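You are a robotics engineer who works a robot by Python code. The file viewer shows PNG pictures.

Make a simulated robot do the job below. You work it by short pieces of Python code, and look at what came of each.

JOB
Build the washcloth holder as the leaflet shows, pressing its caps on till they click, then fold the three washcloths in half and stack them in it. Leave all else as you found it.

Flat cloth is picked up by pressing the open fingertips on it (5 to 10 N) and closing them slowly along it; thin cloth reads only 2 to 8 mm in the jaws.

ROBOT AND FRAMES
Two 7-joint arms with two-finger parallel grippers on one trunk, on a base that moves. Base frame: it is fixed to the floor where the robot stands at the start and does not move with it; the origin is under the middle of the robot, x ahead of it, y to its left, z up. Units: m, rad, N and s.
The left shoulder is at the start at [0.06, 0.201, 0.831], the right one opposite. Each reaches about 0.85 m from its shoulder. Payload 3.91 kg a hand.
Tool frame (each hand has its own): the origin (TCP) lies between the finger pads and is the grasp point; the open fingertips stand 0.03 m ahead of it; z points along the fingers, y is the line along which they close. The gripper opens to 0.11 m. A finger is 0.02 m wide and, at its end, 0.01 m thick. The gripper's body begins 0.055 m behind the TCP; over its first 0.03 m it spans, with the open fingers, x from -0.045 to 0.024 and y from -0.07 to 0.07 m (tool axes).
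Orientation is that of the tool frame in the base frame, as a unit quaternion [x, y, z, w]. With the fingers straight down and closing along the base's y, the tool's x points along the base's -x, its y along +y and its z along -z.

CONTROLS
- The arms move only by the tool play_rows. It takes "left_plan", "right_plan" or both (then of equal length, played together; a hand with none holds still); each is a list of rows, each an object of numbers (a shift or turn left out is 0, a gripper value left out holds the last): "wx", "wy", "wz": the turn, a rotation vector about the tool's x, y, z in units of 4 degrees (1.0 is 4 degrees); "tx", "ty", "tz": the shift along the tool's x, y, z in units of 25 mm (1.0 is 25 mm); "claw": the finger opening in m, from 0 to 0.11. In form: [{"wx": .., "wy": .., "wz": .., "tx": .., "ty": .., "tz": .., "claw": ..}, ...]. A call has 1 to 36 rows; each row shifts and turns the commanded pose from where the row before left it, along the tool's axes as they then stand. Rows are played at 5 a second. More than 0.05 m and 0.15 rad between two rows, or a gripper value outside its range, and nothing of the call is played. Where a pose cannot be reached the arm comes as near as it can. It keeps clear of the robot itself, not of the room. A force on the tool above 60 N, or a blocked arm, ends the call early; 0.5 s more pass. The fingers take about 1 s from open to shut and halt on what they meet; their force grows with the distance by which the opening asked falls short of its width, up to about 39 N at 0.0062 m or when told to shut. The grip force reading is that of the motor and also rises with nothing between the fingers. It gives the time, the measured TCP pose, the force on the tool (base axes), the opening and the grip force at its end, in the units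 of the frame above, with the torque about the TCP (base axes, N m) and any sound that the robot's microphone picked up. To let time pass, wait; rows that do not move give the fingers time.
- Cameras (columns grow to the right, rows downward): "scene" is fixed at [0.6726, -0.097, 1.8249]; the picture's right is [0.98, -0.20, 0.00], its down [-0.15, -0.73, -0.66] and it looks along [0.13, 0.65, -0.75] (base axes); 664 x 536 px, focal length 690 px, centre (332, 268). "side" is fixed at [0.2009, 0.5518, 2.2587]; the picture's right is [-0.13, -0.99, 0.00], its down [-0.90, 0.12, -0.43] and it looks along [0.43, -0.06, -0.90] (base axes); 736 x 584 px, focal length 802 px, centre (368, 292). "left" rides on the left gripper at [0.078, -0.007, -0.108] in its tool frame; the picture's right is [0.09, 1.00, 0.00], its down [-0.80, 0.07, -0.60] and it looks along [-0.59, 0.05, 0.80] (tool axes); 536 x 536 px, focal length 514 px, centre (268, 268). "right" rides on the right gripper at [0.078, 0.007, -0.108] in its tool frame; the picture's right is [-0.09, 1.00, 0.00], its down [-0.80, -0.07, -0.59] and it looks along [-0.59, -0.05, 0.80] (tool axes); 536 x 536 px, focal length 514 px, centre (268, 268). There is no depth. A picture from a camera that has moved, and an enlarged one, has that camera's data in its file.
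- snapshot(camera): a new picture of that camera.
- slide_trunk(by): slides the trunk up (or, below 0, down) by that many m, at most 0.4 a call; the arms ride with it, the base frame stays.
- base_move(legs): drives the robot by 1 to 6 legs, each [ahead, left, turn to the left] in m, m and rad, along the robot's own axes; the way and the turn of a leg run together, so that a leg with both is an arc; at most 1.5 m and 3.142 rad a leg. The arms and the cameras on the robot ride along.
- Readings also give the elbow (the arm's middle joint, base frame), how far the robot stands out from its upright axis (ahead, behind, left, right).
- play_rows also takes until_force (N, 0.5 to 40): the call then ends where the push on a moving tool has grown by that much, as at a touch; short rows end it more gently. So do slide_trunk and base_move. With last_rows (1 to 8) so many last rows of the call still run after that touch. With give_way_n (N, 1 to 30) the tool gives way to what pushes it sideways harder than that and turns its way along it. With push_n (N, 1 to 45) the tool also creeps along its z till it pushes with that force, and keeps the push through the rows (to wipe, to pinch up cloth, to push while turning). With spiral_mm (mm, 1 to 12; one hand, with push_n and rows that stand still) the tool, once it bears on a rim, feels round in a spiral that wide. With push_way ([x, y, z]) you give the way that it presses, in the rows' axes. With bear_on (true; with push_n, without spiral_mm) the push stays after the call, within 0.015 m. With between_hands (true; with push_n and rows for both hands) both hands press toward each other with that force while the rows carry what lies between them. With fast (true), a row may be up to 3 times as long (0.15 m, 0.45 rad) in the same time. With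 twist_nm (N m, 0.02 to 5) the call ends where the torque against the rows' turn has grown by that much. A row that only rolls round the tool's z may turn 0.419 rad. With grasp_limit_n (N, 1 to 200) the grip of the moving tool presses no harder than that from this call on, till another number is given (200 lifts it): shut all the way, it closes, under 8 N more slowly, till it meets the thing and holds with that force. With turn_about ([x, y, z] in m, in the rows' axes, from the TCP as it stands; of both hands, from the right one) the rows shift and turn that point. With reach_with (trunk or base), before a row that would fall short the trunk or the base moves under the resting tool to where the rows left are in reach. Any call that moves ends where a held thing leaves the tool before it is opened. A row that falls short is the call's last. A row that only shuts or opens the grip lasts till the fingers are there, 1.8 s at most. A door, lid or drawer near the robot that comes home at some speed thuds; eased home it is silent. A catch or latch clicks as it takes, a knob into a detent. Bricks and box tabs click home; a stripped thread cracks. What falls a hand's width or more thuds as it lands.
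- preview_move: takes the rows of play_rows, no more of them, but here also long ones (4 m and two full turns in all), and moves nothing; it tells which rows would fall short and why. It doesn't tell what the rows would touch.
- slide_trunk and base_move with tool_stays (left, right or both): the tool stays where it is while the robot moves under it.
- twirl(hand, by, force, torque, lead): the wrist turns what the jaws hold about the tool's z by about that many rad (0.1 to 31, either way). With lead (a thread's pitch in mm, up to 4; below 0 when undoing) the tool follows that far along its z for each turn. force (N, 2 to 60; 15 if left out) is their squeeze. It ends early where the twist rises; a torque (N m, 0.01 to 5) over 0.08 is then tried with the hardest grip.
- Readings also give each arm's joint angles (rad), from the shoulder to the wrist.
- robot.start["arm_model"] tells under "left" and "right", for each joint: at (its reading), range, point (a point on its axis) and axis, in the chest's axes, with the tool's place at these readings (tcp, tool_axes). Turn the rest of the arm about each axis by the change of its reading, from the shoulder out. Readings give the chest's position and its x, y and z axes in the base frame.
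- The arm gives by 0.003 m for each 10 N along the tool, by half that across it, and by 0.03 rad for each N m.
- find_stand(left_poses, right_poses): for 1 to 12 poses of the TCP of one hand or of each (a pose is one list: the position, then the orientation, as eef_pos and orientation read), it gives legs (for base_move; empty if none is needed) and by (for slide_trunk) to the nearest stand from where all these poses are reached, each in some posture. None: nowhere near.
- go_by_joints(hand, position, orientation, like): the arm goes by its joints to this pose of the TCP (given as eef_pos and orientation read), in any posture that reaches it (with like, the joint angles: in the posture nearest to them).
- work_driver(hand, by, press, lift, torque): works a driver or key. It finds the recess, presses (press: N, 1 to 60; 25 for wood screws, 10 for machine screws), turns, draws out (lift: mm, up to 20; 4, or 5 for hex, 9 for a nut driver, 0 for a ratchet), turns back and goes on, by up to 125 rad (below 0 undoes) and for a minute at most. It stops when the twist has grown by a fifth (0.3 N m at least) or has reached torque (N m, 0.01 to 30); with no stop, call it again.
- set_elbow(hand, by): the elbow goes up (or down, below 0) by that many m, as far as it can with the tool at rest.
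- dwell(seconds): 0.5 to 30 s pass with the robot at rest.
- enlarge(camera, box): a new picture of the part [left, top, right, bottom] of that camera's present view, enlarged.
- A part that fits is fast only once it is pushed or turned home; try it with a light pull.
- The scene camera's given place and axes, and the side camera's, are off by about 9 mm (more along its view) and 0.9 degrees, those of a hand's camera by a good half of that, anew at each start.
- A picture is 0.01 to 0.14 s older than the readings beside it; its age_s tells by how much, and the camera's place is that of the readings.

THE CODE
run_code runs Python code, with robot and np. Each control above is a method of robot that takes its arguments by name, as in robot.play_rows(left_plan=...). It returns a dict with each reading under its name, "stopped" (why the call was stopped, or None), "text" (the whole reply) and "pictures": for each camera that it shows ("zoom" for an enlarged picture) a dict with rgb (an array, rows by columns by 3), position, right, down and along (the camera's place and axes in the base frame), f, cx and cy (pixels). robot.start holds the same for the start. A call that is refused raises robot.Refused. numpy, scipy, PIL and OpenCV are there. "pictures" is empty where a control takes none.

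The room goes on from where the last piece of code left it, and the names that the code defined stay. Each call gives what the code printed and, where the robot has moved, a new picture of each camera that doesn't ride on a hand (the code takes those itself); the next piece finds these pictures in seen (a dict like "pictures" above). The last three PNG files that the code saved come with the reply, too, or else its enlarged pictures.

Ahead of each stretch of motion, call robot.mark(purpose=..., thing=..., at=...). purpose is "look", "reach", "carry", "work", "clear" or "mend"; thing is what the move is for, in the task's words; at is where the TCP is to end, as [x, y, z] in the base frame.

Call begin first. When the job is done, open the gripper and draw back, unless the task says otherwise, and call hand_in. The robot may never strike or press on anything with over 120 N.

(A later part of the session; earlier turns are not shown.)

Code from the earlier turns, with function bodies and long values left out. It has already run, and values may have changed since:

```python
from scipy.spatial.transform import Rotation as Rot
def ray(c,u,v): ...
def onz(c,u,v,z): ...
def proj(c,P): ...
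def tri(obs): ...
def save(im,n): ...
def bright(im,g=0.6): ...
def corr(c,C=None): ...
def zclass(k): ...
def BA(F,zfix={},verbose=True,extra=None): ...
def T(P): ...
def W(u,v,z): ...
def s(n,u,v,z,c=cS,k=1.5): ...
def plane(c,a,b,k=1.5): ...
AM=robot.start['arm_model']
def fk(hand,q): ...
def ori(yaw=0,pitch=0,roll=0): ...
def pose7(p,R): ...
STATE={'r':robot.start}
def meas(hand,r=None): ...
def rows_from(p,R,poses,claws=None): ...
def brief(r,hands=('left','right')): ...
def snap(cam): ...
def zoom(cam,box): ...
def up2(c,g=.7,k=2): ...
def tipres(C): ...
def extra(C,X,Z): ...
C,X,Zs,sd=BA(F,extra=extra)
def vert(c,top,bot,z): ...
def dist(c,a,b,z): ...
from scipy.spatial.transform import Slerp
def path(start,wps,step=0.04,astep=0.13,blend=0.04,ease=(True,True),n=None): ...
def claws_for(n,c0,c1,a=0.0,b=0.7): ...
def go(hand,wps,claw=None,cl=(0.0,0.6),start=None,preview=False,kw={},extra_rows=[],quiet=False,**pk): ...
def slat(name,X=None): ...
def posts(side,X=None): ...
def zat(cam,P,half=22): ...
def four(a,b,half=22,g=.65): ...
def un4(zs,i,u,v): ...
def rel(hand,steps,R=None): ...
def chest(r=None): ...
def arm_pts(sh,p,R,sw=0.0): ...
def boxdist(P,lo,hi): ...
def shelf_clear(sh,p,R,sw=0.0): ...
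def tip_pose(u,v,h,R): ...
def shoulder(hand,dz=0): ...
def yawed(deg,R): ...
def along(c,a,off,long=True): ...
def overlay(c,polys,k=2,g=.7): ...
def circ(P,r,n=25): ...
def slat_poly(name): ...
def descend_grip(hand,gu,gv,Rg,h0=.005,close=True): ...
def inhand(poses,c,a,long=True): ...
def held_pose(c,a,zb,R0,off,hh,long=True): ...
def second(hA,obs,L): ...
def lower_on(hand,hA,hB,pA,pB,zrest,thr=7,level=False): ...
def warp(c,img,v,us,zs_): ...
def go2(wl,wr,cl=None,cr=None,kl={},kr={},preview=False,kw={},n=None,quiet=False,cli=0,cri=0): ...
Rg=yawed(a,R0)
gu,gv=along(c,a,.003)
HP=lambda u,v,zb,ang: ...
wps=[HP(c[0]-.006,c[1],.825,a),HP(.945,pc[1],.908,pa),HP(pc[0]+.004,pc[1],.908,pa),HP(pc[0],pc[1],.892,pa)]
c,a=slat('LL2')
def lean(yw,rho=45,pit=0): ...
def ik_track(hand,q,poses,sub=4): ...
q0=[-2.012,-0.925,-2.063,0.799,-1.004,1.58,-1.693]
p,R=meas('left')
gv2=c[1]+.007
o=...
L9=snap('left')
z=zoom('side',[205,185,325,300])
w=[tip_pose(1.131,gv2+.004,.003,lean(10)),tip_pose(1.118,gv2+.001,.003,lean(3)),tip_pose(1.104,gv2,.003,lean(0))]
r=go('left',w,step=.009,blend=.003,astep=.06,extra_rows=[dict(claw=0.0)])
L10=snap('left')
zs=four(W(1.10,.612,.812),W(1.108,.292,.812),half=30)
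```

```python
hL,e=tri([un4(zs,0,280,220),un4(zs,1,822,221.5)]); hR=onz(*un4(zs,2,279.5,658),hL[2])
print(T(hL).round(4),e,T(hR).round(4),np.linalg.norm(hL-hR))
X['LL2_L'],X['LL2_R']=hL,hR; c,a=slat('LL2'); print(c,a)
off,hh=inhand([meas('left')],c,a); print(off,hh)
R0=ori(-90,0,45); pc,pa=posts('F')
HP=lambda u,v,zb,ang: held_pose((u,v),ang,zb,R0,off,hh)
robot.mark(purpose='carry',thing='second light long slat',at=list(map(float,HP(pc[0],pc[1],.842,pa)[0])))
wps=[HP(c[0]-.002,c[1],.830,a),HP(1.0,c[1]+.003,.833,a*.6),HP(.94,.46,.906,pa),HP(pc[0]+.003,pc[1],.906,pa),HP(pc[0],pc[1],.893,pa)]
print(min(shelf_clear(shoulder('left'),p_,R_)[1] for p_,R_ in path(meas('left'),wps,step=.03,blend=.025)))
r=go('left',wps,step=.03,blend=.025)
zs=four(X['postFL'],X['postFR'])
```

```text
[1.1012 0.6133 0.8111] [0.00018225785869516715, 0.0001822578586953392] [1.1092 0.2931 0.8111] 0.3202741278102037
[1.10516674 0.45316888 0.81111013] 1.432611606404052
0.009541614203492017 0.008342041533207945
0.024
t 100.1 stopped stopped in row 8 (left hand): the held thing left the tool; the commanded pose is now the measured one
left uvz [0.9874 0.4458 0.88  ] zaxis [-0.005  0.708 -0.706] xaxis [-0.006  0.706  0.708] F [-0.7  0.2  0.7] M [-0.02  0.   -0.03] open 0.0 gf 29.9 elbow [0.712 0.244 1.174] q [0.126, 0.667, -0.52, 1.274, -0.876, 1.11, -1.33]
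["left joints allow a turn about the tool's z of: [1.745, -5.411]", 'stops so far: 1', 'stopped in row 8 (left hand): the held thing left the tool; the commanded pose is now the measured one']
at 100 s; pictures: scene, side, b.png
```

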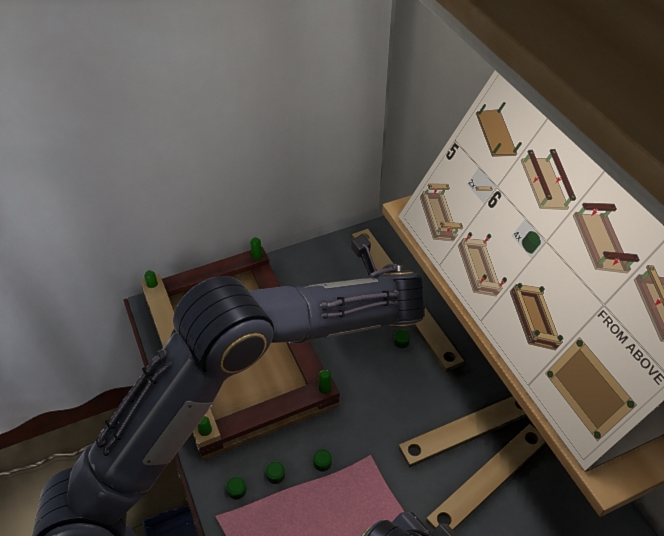

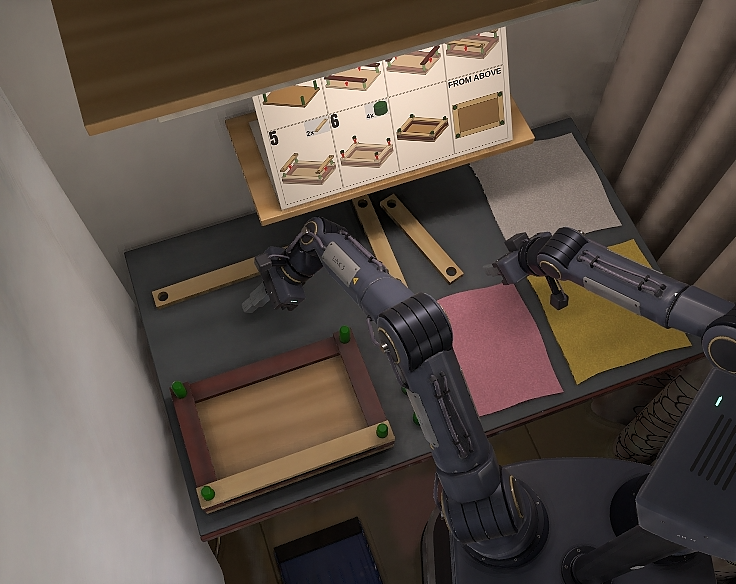

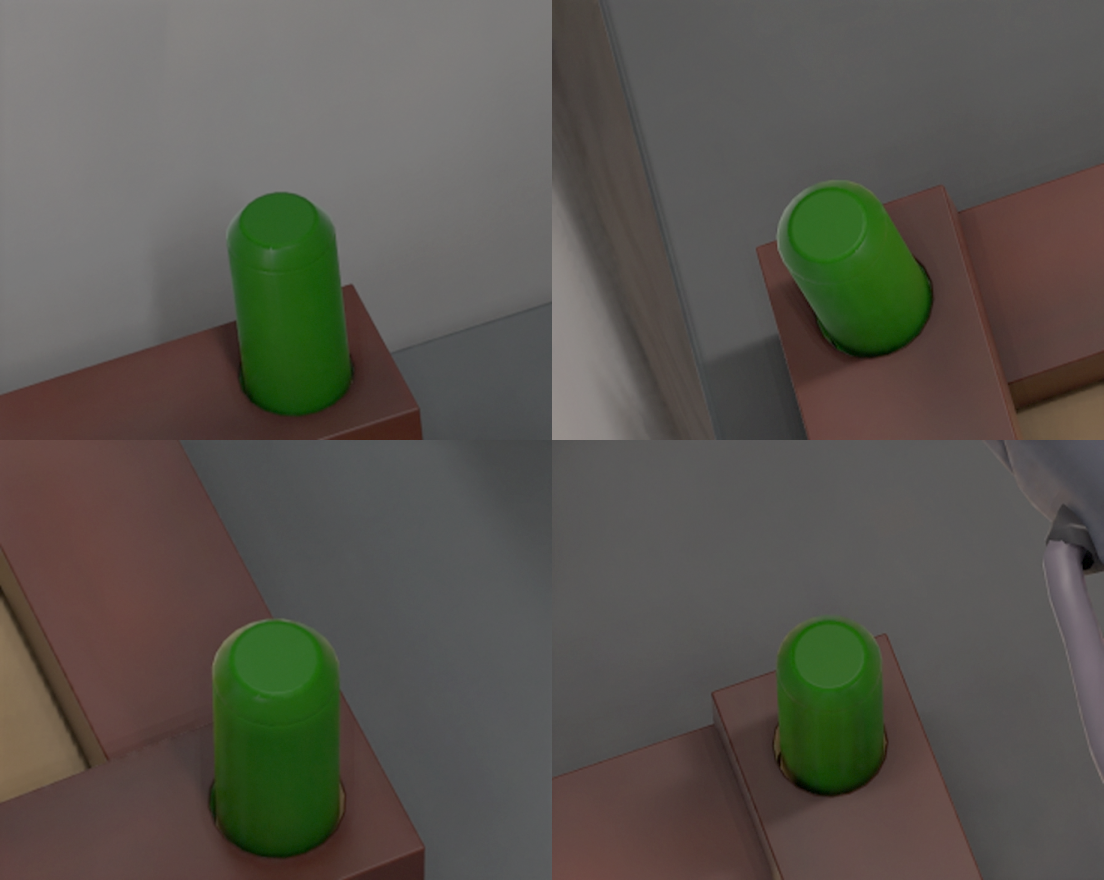

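```python
zs=four(W(1.093,.613,.812),W(1.102,.293,.812),half=30)
z=zat('scene',X['cap4'],25); im=overlay(z,[circ(X['cap4'],.011)],k=1); save(im,'a.png')
print(r['text'])
```

```text
t: 100.1
left_eef_pos: [0.8672, 0.6494, 0.88]
left_orientation: [0.575, 0.723, 0.239, -0.3]
left_force: [-0.7, 0.0, 0.7]
left_wrist_torque: [-0.02, 0.0, -0.03]
left_opening: 0.0
left_grasp_force: 29.9
left_joint angles: [0.126, 0.667, -0.52, 1.274, -0.876, 1.11, -1.33]
left_elbow: [0.6421, 0.393, 1.1742]
right_eef_pos: [0.8703, 0.1686, 0.9209]
right_orientation: [-0.236, 0.938, 0.064, 0.247]
right_force: [0.3, 0.8, -0.5]
right_wrist_torque: [0.0, -0.01, 0.02]
right_opening: 0.054
right_grasp_force: 0.2
right_joint angles: [-0.735, 0.73, -0.084, 1.466, -0.377, 0.668, 0.265]
right_elbow: [0.5511, -0.061, 1.2186]
left joints allow a turn about the tool's z of: [1.745, -5.411]
trunk travel left (down, up): [-0.375, 0.215]
robot x, y, heading: [0.3404, 0.1072, -0.106]
stands out: [0.558, 0.287, 0.622, 0.298]
chest position: [0.3451, 0.1109, 0.9298]
chest axes: [[0.9938, -0.111, -0.0022], [0.111, 0.9938, -0.0013], [0.0023, 0.001, 1.0]]
stops so far: 1
stopped in row 8 (left hand): the held thing left the tool; the commanded pose is now the measured one
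at 100 s; pictures: b.png, a.png
```

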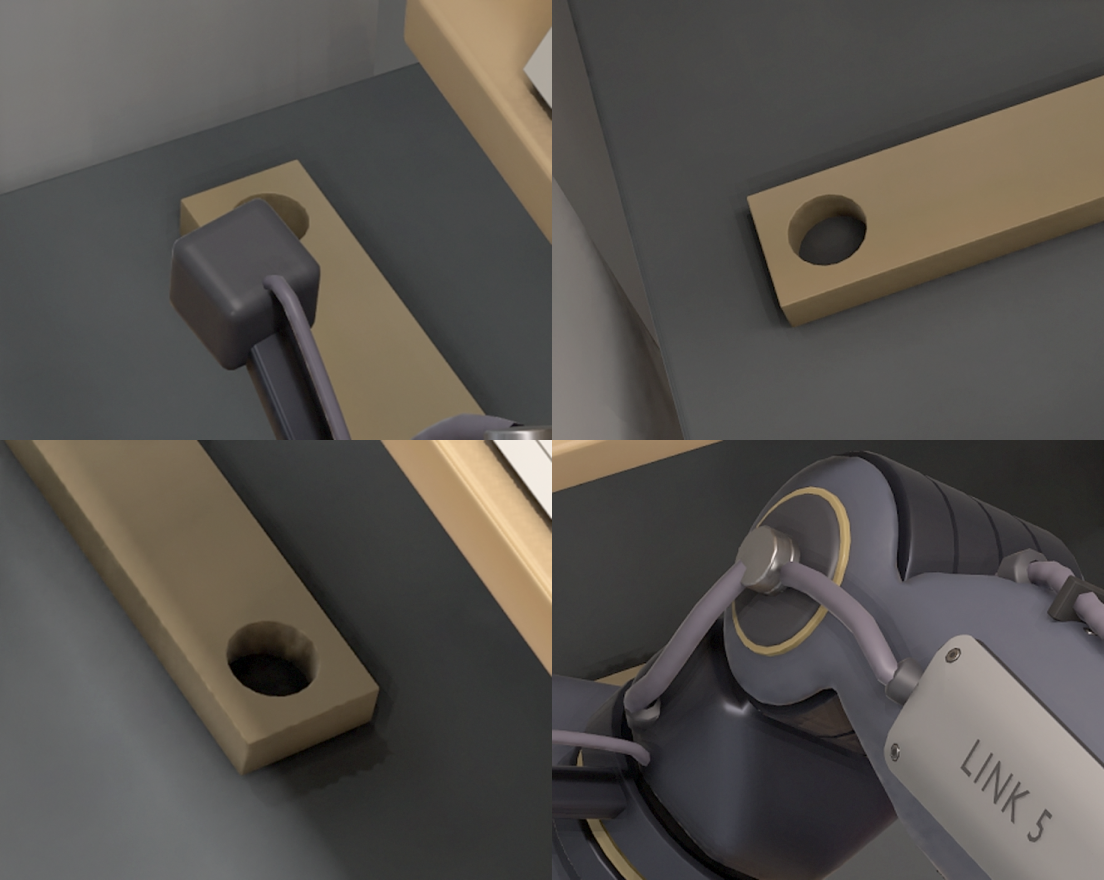

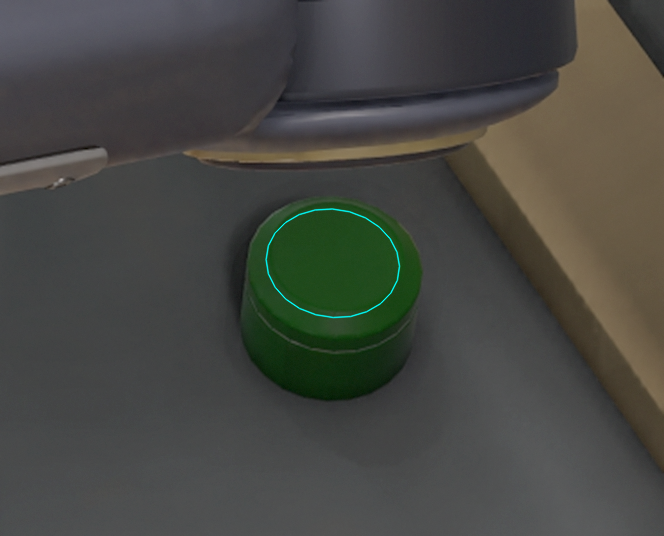

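```python
hL=onz(*un4(zs,1,827.5,229.5),.8115); hR=onz(*un4(zs,2,273,658),.8115); print(T(hL).round(4),T(hR).round(4),np.linalg.norm(hL-hR))
X['LL2_L'],X['LL2_R']=hL,hR; c,a=slat('LL2'); print(c,a)
R0=ori(-90,0,37); Rg=yawed(a,R0); gu,gv=along(c,a,.004)
robot.mark(purpose='mend',thing='second light long slat',at=list(map(float,tip_pose(gu,gv,.002,Rg)[0])))
w=[tip_pose(gu-.03,gv,.03,yawed(a,ori(-90,0,42))),tip_pose(gu,gv,.023,Rg)]
print([shelf_clear(shoulder('left'),p_,R_) for p_,R_ in path(meas('left'),w,step=.025)])
r=go('left',w,claw=0.056,step=.025)
r=descend_grip('left',gu,gv,Rg)
pre=meas('left')
r=robot.play_rows(left_plan=[dict(claw=0.0),dict()]); brief(r,('left',))
off,hh=inhand([pre,meas('left')],c,a); print(off,hh)
HP=lambda u,v,zb,ang: held_pose((u,v),ang,zb,R0,off,hh)
r=go('left',[HP(c[0]-.002,c[1],.827,a)],step=.007)
L11=snap('left'); save(up2(L11),'a.png')
zs=four(W(1.09,.613,.84),W(1.098,.293,.84),half=30)
```

```text
[1.0914 0.614  0.8115] [1.1017 0.2938 0.8115] 0.3203220919112915
[1.09655646 0.45388354 0.8115    ] 1.8567039396638734
[(0.533, 0.034), (0.549, 0.031), (0.572, 0.027), (0.595, 0.028), (0.615, 0.03), (0.629, 0.033), (0.636, 0.036)]
t 101.7 stopped None
left uvz [1.0961 0.4386 0.8524] zaxis [-0.021  0.599 -0.8  ] xaxis [-0.027  0.8    0.599] F [ 0.6  0.4 -0.4] M [0.03 0.01 0.01] open 0.0558 gf 0.1 elbow [0.791 0.26  1.048] q [0.361, 1.068, -0.354, 0.449, -0.639, 1.405, -1.628]
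["left joints allow a turn about the tool's z of: [1.396, -4.712]", 'stops so far: 1']
pre [1.0969 0.4414 0.8334] aim [1.097  0.4398 0.8339]
t 104.7 stopped None
left uvz [1.0983 0.441  0.8329] zaxis [-0.017  0.6   -0.8  ] xaxis [-0.028  0.799  0.6  ] F [ 0.5 -0.   0.6] M [-0.01 -0.01  0.02] open 0.0558 gf 0.0 elbow [0.797 0.26  1.039] q [0.372, 1.093, -0.356, 0.461, -0.639, 1.372, -1.607]
["left joints allow a turn about the tool's z of: [1.396, -4.712]", 'a touch in row 4; it went on from row 7', 'stops so far: 1']
corner h 0.004
t 106.1 stopped None
left uvz [1.0979 0.4407 0.8326] zaxis [-0.024  0.602 -0.798] xaxis [-0.027  0.798  0.602] F [ 0.2  0.2 -0.1] M [-0.01  0.03  0.01] open 0.0353 gf 38.9 elbow [0.799 0.262 1.041] q [0.37, 1.093, -0.358, 0.463, -0.641, 1.374, -1.606]
["left joints allow a turn about the tool's z of: [1.396, -4.712]", 'stops so far: 1']
0.004971668508532352 0.009574158157654278
t 107.9 stopped None
left uvz [1.095  0.4407 0.8584] zaxis [-0.012  0.603 -0.797] xaxis [-0.026  0.797  0.603] F [-0.1  0.1 -1.2] M [-0.03 -0.01 -0.01] open 0.0353 gf 38.7 elbow [0.791 0.262 1.052] q [0.354, 1.045, -0.36, 0.475, -0.644, 1.391, -1.63]
["left joints allow a turn about the tool's z of: [1.396, -4.712]", 'stops so far: 1']
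at 108 s; pictures: scene, side, a.png, b.png
```

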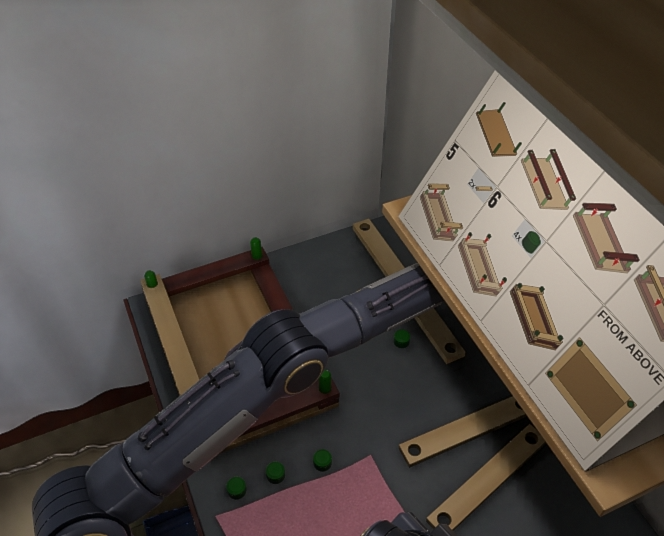

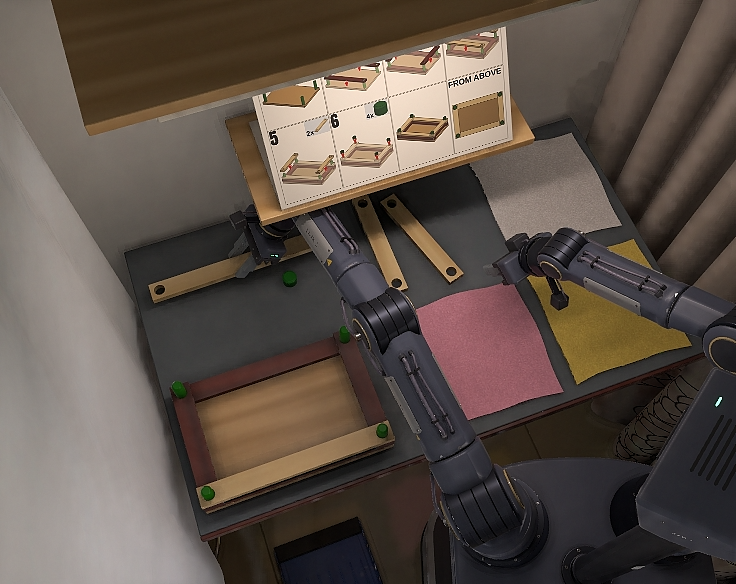

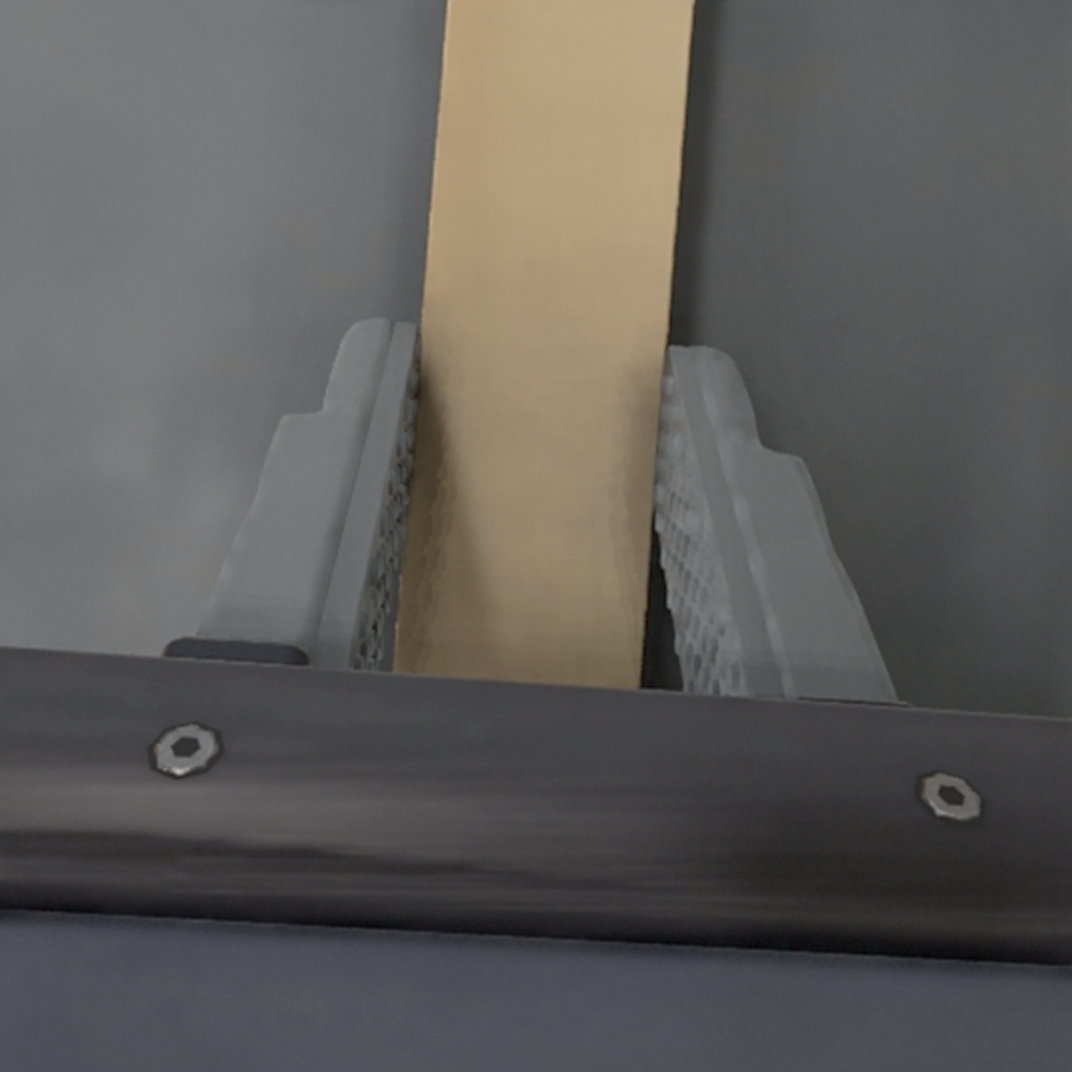

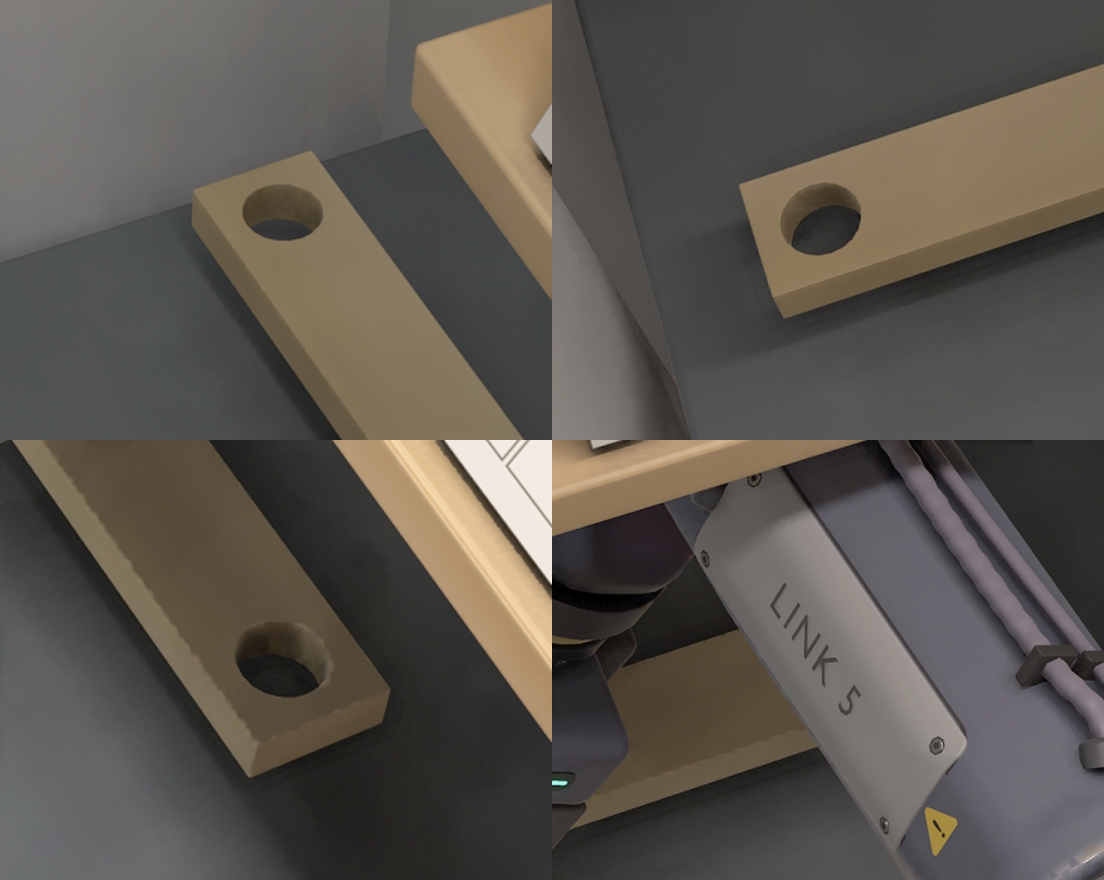

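```python
hL,e=tri([un4(zs,0,283,212),un4(zs,1,820.5,218.5)]); hR=second(hL,un4(zs,2,284.5,659),.3203); print(T(hL).round(4),T(hR).round(4))
pc,pa=posts('F')
robot.mark(purpose='carry',thing='second light long slat',at=list(map(float,HP(pc[0],pc[1],.842,pa)[0])))
wps=[HP(.985,c[1]+.003,.829,a*.6),HP(.93,.46,.902,pa),HP(pc[0]+.003,pc[1],.904,pa),HP(pc[0],pc[1],.893,pa)]
ps=path(meas('left'),wps,step=.022,blend=.02)
print([(round(T(p_)[0],3),round(p_[2]+.03*R_[2,2]-hh,3),shelf_clear(shoulder('left'),p_,R_)[1]) for p_,R_ in ps])
r=go('left',wps,step=.022,blend=.02)
zs=four(X['postFL'],X['postFR'])
```

```text
[1.0926 0.6145 0.8395] [1.1012 0.2944 0.838 ]
[(1.088, 0.825, 0.026), (1.073, 0.826, 0.021), (1.051, 0.827, 0.02), (1.03, 0.827, 0.023), (1.009, 0.828, 0.028), (0.989, 0.832, 0.032), (0.974, 0.844, 0.029), (0.961, 0.861, 0.022), (0.948, 0.878, 0.023), (0.934, 0.894, 0.031), (0.917, 0.902, 0.048), (0.896, 0.903, 0.069), (0.879, 0.904, 0.086), (0.872, 0.898, 0.093), (0.871, 0.893, 0.095)]
t 111.3 stopped None
left uvz [0.8697 0.4537 0.928 ] zaxis [-0.003  0.6   -0.8  ] xaxis [-0.003  0.8    0.6  ] F [ 0.2  0.3 -1.9] M [ 0.01  0.03 -0.01] open 0.035 gf 38.1 elbow [0.595 0.291 1.238] q [0.08, 0.239, -0.497, 1.662, -0.934, 1.11, -1.368]
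["left joints allow a turn about the tool's z of: [1.571, -5.585]", 'stops so far: 1']
at 111 s; pictures: scene, side, b.png
```

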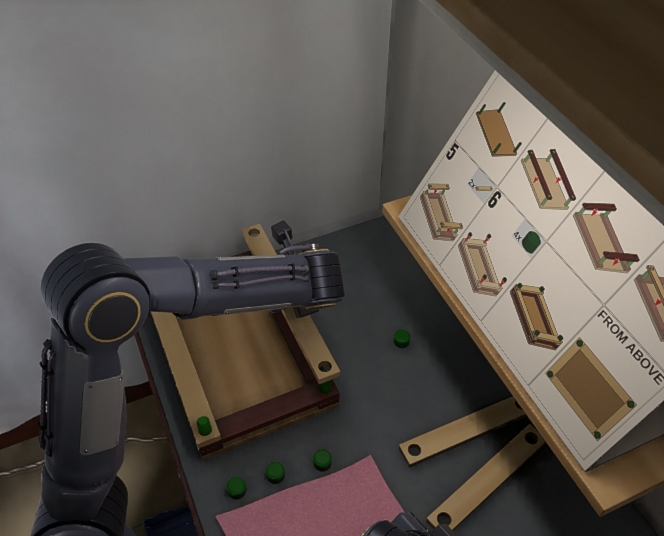

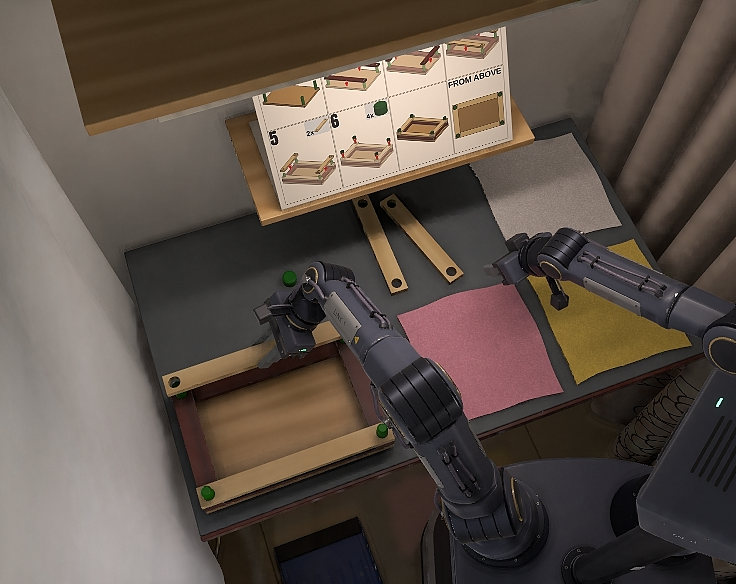

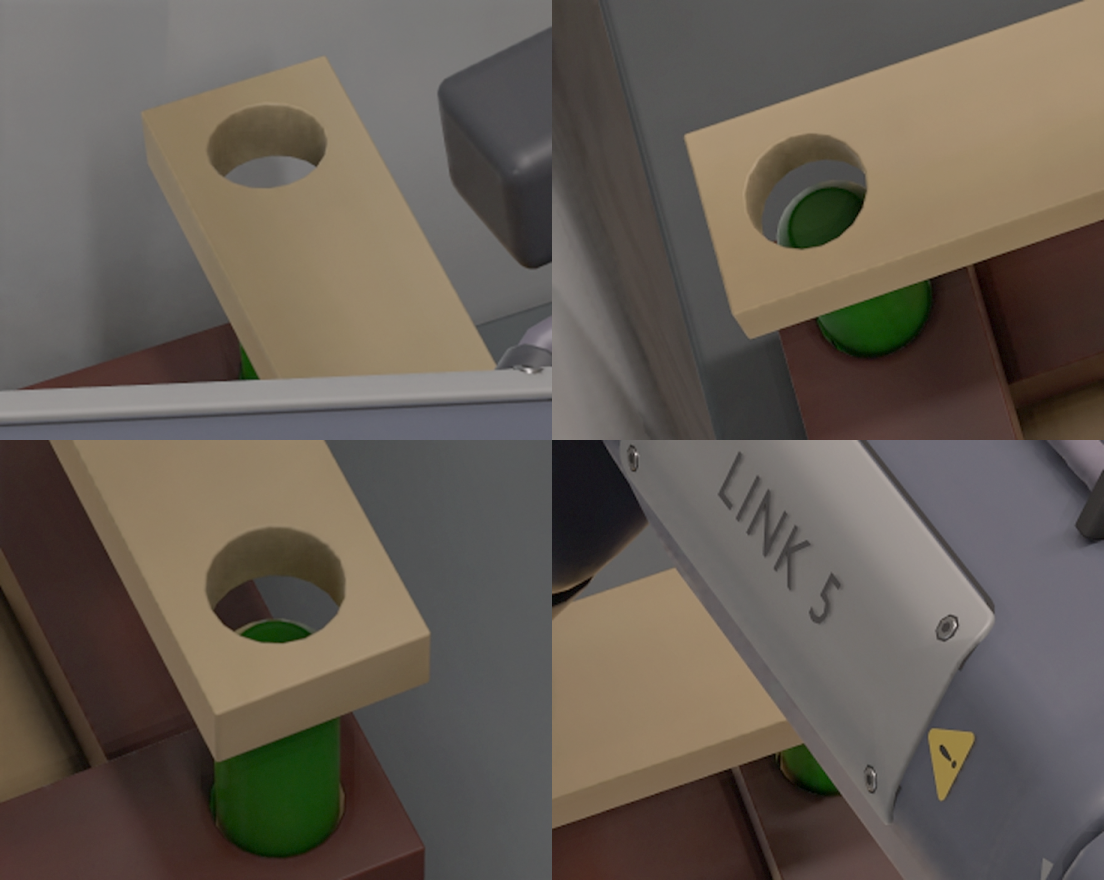

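```python
hL,e=tri([un4(zs,0,267,145.5),un4(zs,1,806.5,191)]); hR=second(hL,un4(zs,2,275.5,585),.3203)
print(T(hL).round(4),T(X['postFL']).round(4),T(hR).round(4),T(X['postFR']).round(4))
assert np.linalg.norm((hL-X['postFL'])[:2])<.005 and np.linalg.norm((hR-X['postFR'])[:2])<.005
r=lower_on('left',hL,hR,X['postFL'],X['postFR'],.8435)
```

```text
[0.8698 0.6276 0.9045] [0.8701 0.6269 0.8864] [0.8713 0.3073 0.9056] [0.8709 0.307  0.8854]
shift [-0.0001 -0.0005  0.    ] yaw -0.14 drop 0.0496
t 114.7 stopped stopped in row 15 (left hand): the force on the tool changed by as much as was asked; the commanded pose now lies on the row's line, as far along as the tool got
left uvz [0.8706 0.4548 0.8792] zaxis [-0.     0.605 -0.796] xaxis [-0.002  0.796  0.605] F [-0.7 -0.2  2.8] M [-0.2   0.04 -0.09] open 0.035 gf 38.0 elbow [0.62  0.287 1.23 ] q [0.117, 0.321, -0.513, 1.728, -0.963, 0.981, -1.269]
["left joints allow a turn about the tool's z of: [1.745, -5.585]", 'stops so far: 1', "stopped in row 15 (left hand): the force on the tool changed by as much as was asked; the commanded pose now lies on the row's line, as far along as the tool got"]
went 0.0488 of 0.0496
at 115 s; pictures: scene, side
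```

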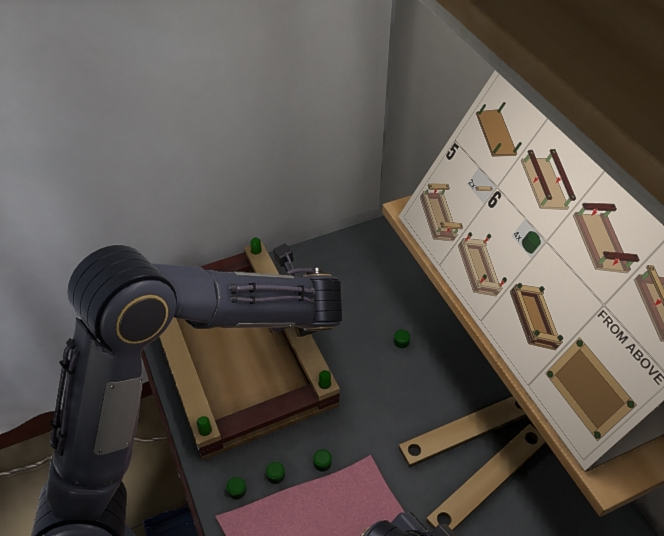

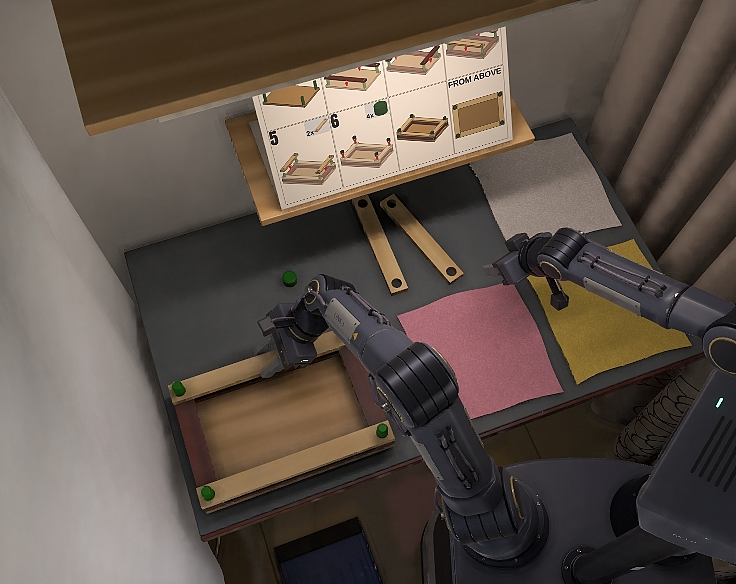

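```python
c,a=slat('LS1'); R0=ori(0,26); Rg=yawed(a,R0); gu,gv=along(c,a,-.003,False)
p,R=meas('left')
robot.mark(purpose='clear',thing='second light long slat',at=list(map(float,p+W(.002,-.005,.045))))
r=robot.play_rows(left_plan=[dict(claw=0.054)]); STATE['r']=r
robot.mark(purpose='reach',thing='first light short slat',at=list(map(float,tip_pose(gu,gv,.003,Rg)[0])))
p,R=meas('left')
Rmid=Slerp([0,1],Rot.from_matrix([R,Rg]))([.7]).as_matrix()
wps=[(p+W(.002,-.005,.045),R),(W(.94,.28,.935),Rmid[0]),tip_pose(gu-.012,gv,.04,Rg),tip_pose(gu,gv,.022,Rg)]
ps=path((p,R),wps)
print([(tuple(T(p_+.03*R_[:,2]).round(3)),shelf_clear(shoulder('left'),p_,R_)[1]) for p_,R_ in ps])
assert min(shelf_clear(shoulder('left'),p_,R_)[1] for p_,R_ in ps)>.022
r=go('left',wps)
L12=snap('left'); save(overlay(L12,slat_poly('LS1')+slat_poly('LS2')),'a.png')
zs=four(X['postFL']-[0,0,.02],X['postFR']-[0,0,.02],half=26)
```

```text
[((0.871, 0.471, 0.868), 0.102), ((0.873, 0.467, 0.892), 0.094), ((0.878, 0.452, 0.9), 0.085), ((0.884, 0.434, 0.9), 0.078), ((0.891, 0.417, 0.9), 0.072), ((0.898, 0.399, 0.901), 0.068), ((0.905, 0.381, 0.901), 0.065), ((0.912, 0.363, 0.902), 0.064), ((0.919, 0.346, 0.902), 0.063), ((0.927, 0.328, 0.903), 0.063), ((0.934, 0.31, 0.904), 0.065), ((0.943, 0.292, 0.904), 0.066), ((0.957, 0.271, 0.898), 0.063), ((0.979, 0.245, 0.886), 0.053), ((1.001, 0.218, 0.871), 0.043), ((1.024, 0.192, 0.858), 0.038), ((1.042, 0.171, 0.847), 0.038), ((1.054, 0.165, 0.833), 0.041), ((1.059, 0.165, 0.825), 0.043)]
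t 119.4 stopped None
left uvz [1.0447 0.1634 0.8525] zaxis [ 0.442 -0.003 -0.897] xaxis [-0.897 -0.004 -0.442] F [-0.1  0.4  0. ] M [ 0.    0.01 -0.02] open 0.0543 gf 0.1 elbow [0.687 0.207 1.196] q [-0.134, 0.621, -0.438, 1.461, -0.236, 0.581, 0.258]
["left joints allow a turn about the tool's z of: [3.665, -3.491]", 'stops so far: 1']
at 119 s; pictures: scene, side, a.png, b.png
```

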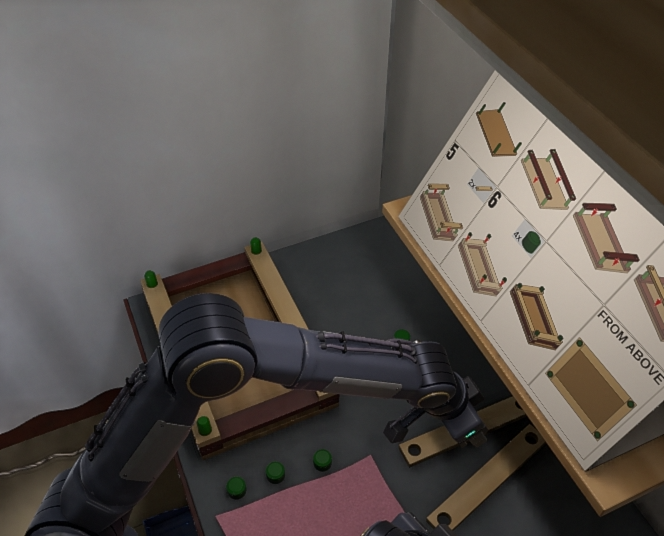

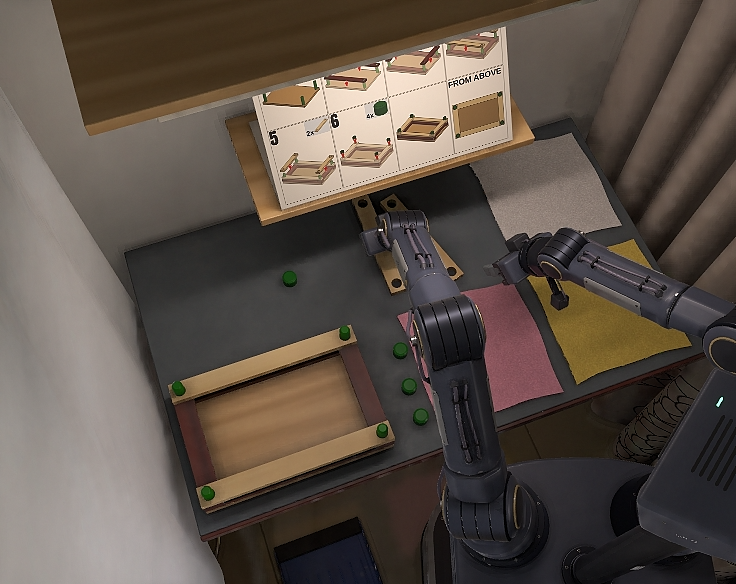

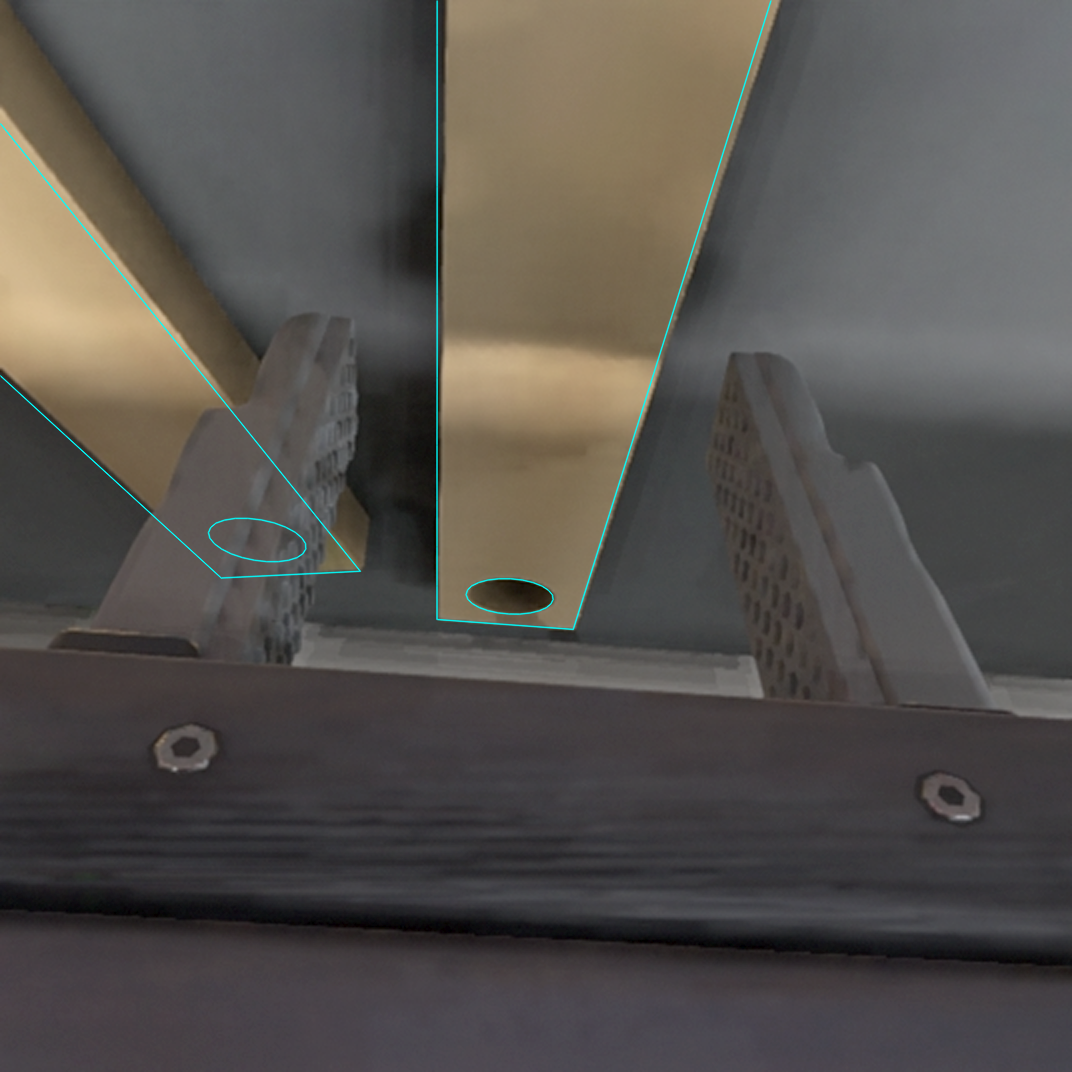

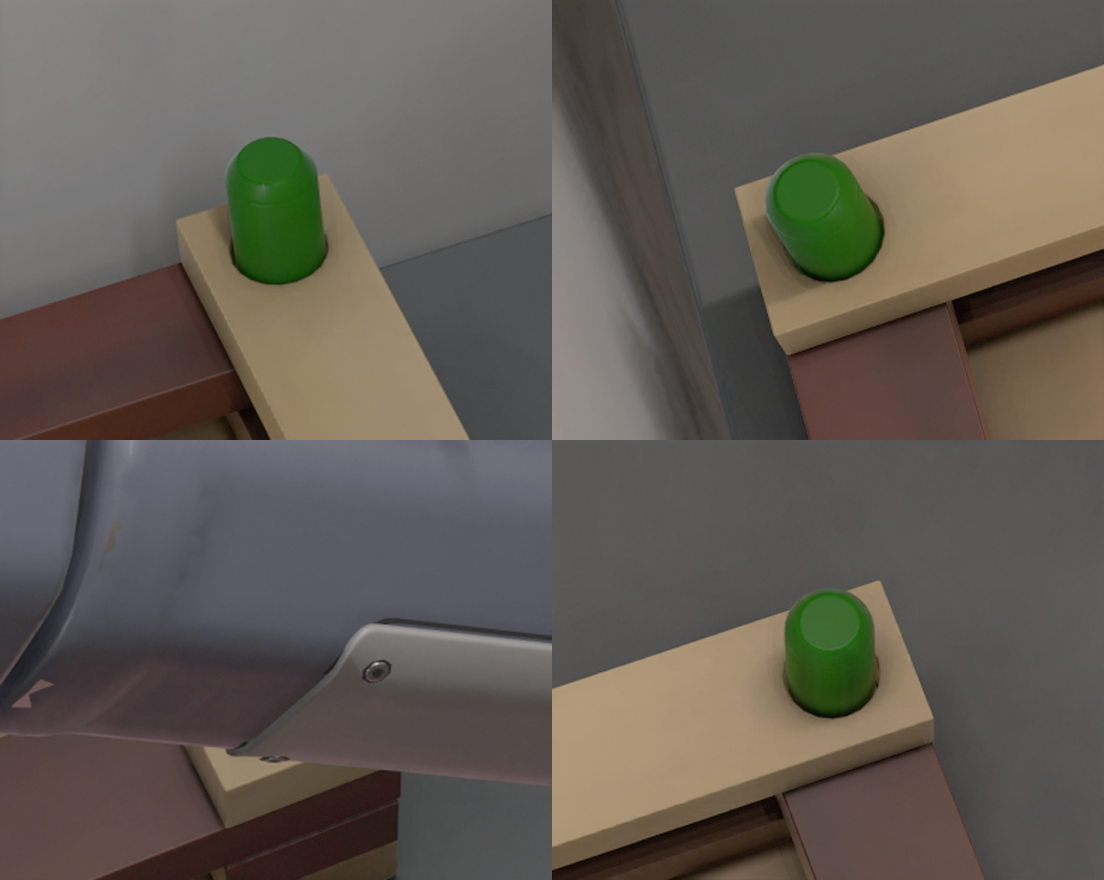

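```python
r=go('left',[tip_pose(gu,gv,.0035,Rg)],step=0.015,extra_rows=[dict(claw=0.0),dict()])
assert r['left_opening']>.03
off,hh=inhand([meas('left')],c,a,False); print(off,hh)
pc,pa=posts('L')
HP=lambda u,v,zb,ang: held_pose((u,v),ang,zb,R0,off,hh,False)
robot.mark(purpose='carry',thing='first light short slat',at=list(map(float,HP(pc[0],pc[1],.856,pa)[0])))
wps=[HP(c[0]-.008,c[1],.825,a),HP(.975,c[1]+.03,.912,a),HP(.80,.50,.912,pa),HP(pc[0],pc[1]-.006,.906,pa),HP(pc[0],pc[1],.893,pa)]
print(min(shelf_clear(shoulder('left'),p_,R_)[1] for p_,R_ in path(meas('left'),wps,step=.033,blend=.025)))
r=go('left',wps,step=.033,blend=.025)
zs=four(X['postFL'],X['postNL'])
```

```text
t 121.7 stopped None
left uvz [1.0457 0.1636 0.8349] zaxis [ 0.431 -0.005 -0.902] xaxis [-0.902  0.004 -0.431] F [ 0.7 -0.8 -0.7] M [0.04 0.06 0.02] open 0.0351 gf 38.6 elbow [0.695 0.206 1.191] q [-0.108, 0.649, -0.424, 1.464, -0.229, 0.552, 0.243]
["left joints allow a turn about the tool's z of: [3.665, -3.491]", 'stops so far: 1']
-0.00323012659328398 0.008631281231261223
0.043
t 126.6 stopped None
left uvz [0.75   0.6267 0.9263] zaxis [ 0.439 -0.    -0.898] xaxis [-0.898 -0.004 -0.439] F [-0.  -0.1 -1. ] M [-0.02  0.02  0.03] open 0.0351 gf 38.6 elbow [0.426 0.427 1.18 ] q [-0.665, -0.48, -1.655, 1.431, -0.319, 1.019, -0.829]
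["left joints allow a turn about the tool's z of: [2.618, -4.189]", 'stops so far: 1']
at 127 s; pictures: scene, side, b.png
```

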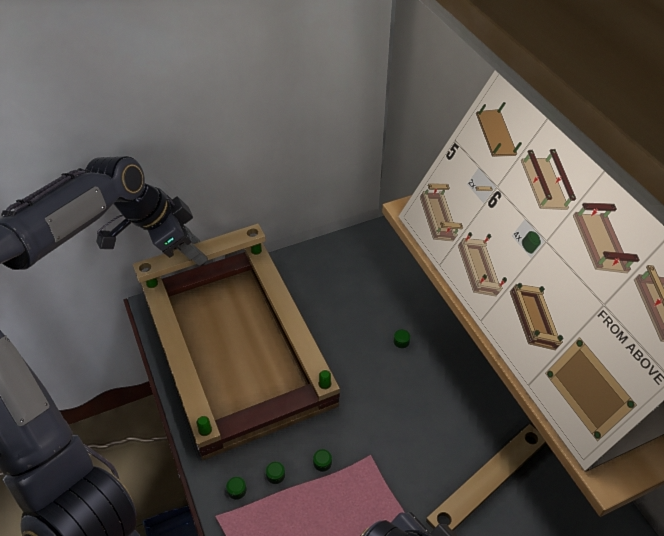

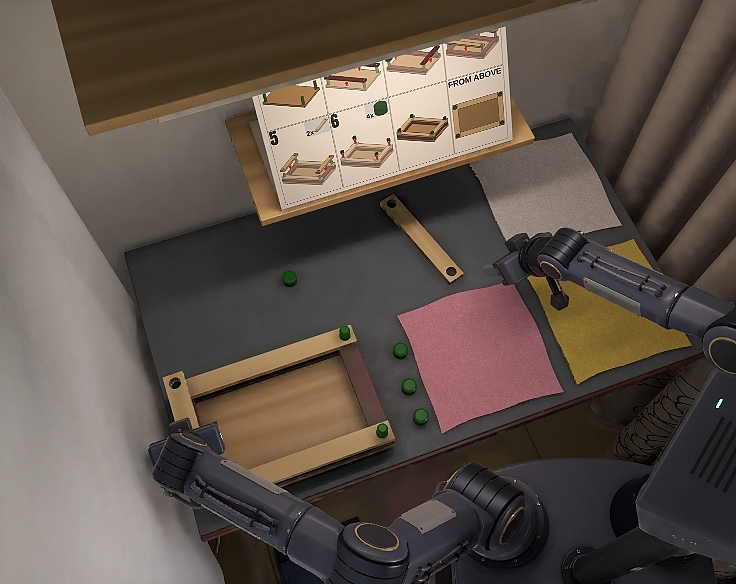

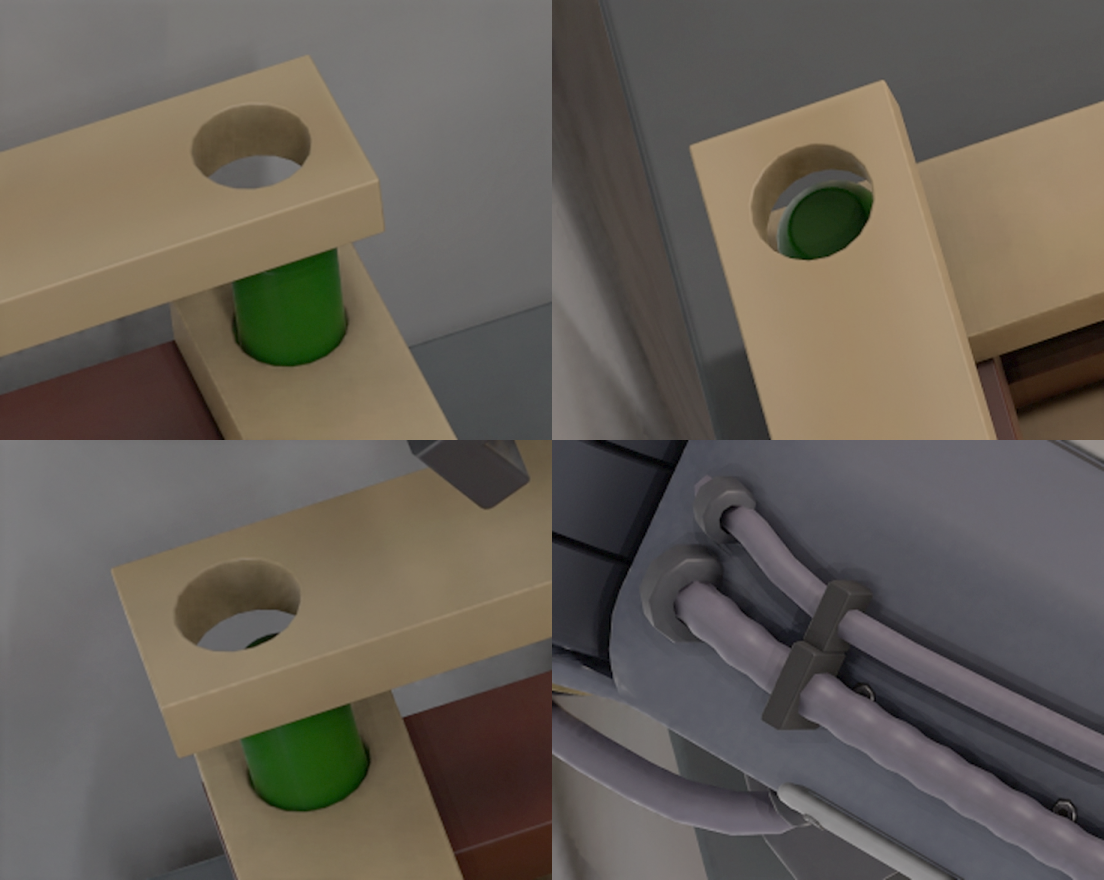

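```python
hF,e1=tri([un4(zs,0,251,146),un4(zs,1,812.5,201.5)]); hN=onz(*un4(zs,2,237.5,604.5),hF[2]-.002)
print(T(hF).round(4),e1,T(X['postFL']).round(4)); print(T(hN).round(4),T(X['postNL']).round(4))
assert np.linalg.norm((hF-X['postFL'])[:2])<.006 and np.linalg.norm((hN-X['postNL'])[:2])<.006
r=lower_on('left',hF,hN,X['postFL'],X['postNL'],.8575,level=True)
```

```text
[0.8667 0.6268 0.9064] [2.3288516412793683e-05, 2.3288516412767625e-05] [0.8701 0.6269 0.8864]
[0.666  0.6249 0.9044] [0.67   0.6266 0.8864]
shift [0.0039 0.001  0.0002] yaw -0.48 drop 0.0359
t 129.5 stopped stopped in row 12 (left hand): the force on the tool changed by as much as was asked; the commanded pose now lies on the row's line, as far along as the tool got
left uvz [0.7557 0.6273 0.8926] zaxis [ 0.43   0.002 -0.903] xaxis [-0.903  0.008 -0.43 ] F [-0.5  0.1  1.6] M [-0.01 -0.19  0.04] open 0.0351 gf 39.2 elbow [0.428 0.44  1.167] q [-0.74, -0.527, -1.726, 1.466, -0.379, 0.951, -0.815]
["left joints allow a turn about the tool's z of: [2.618, -4.189]", 'stops so far: 1', "stopped in row 12 (left hand): the force on the tool changed by as much as was asked; the commanded pose now lies on the row's line, as far along as the tool got"]
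went 0.0337 of 0.0359
at 130 s; pictures: scene, side
```

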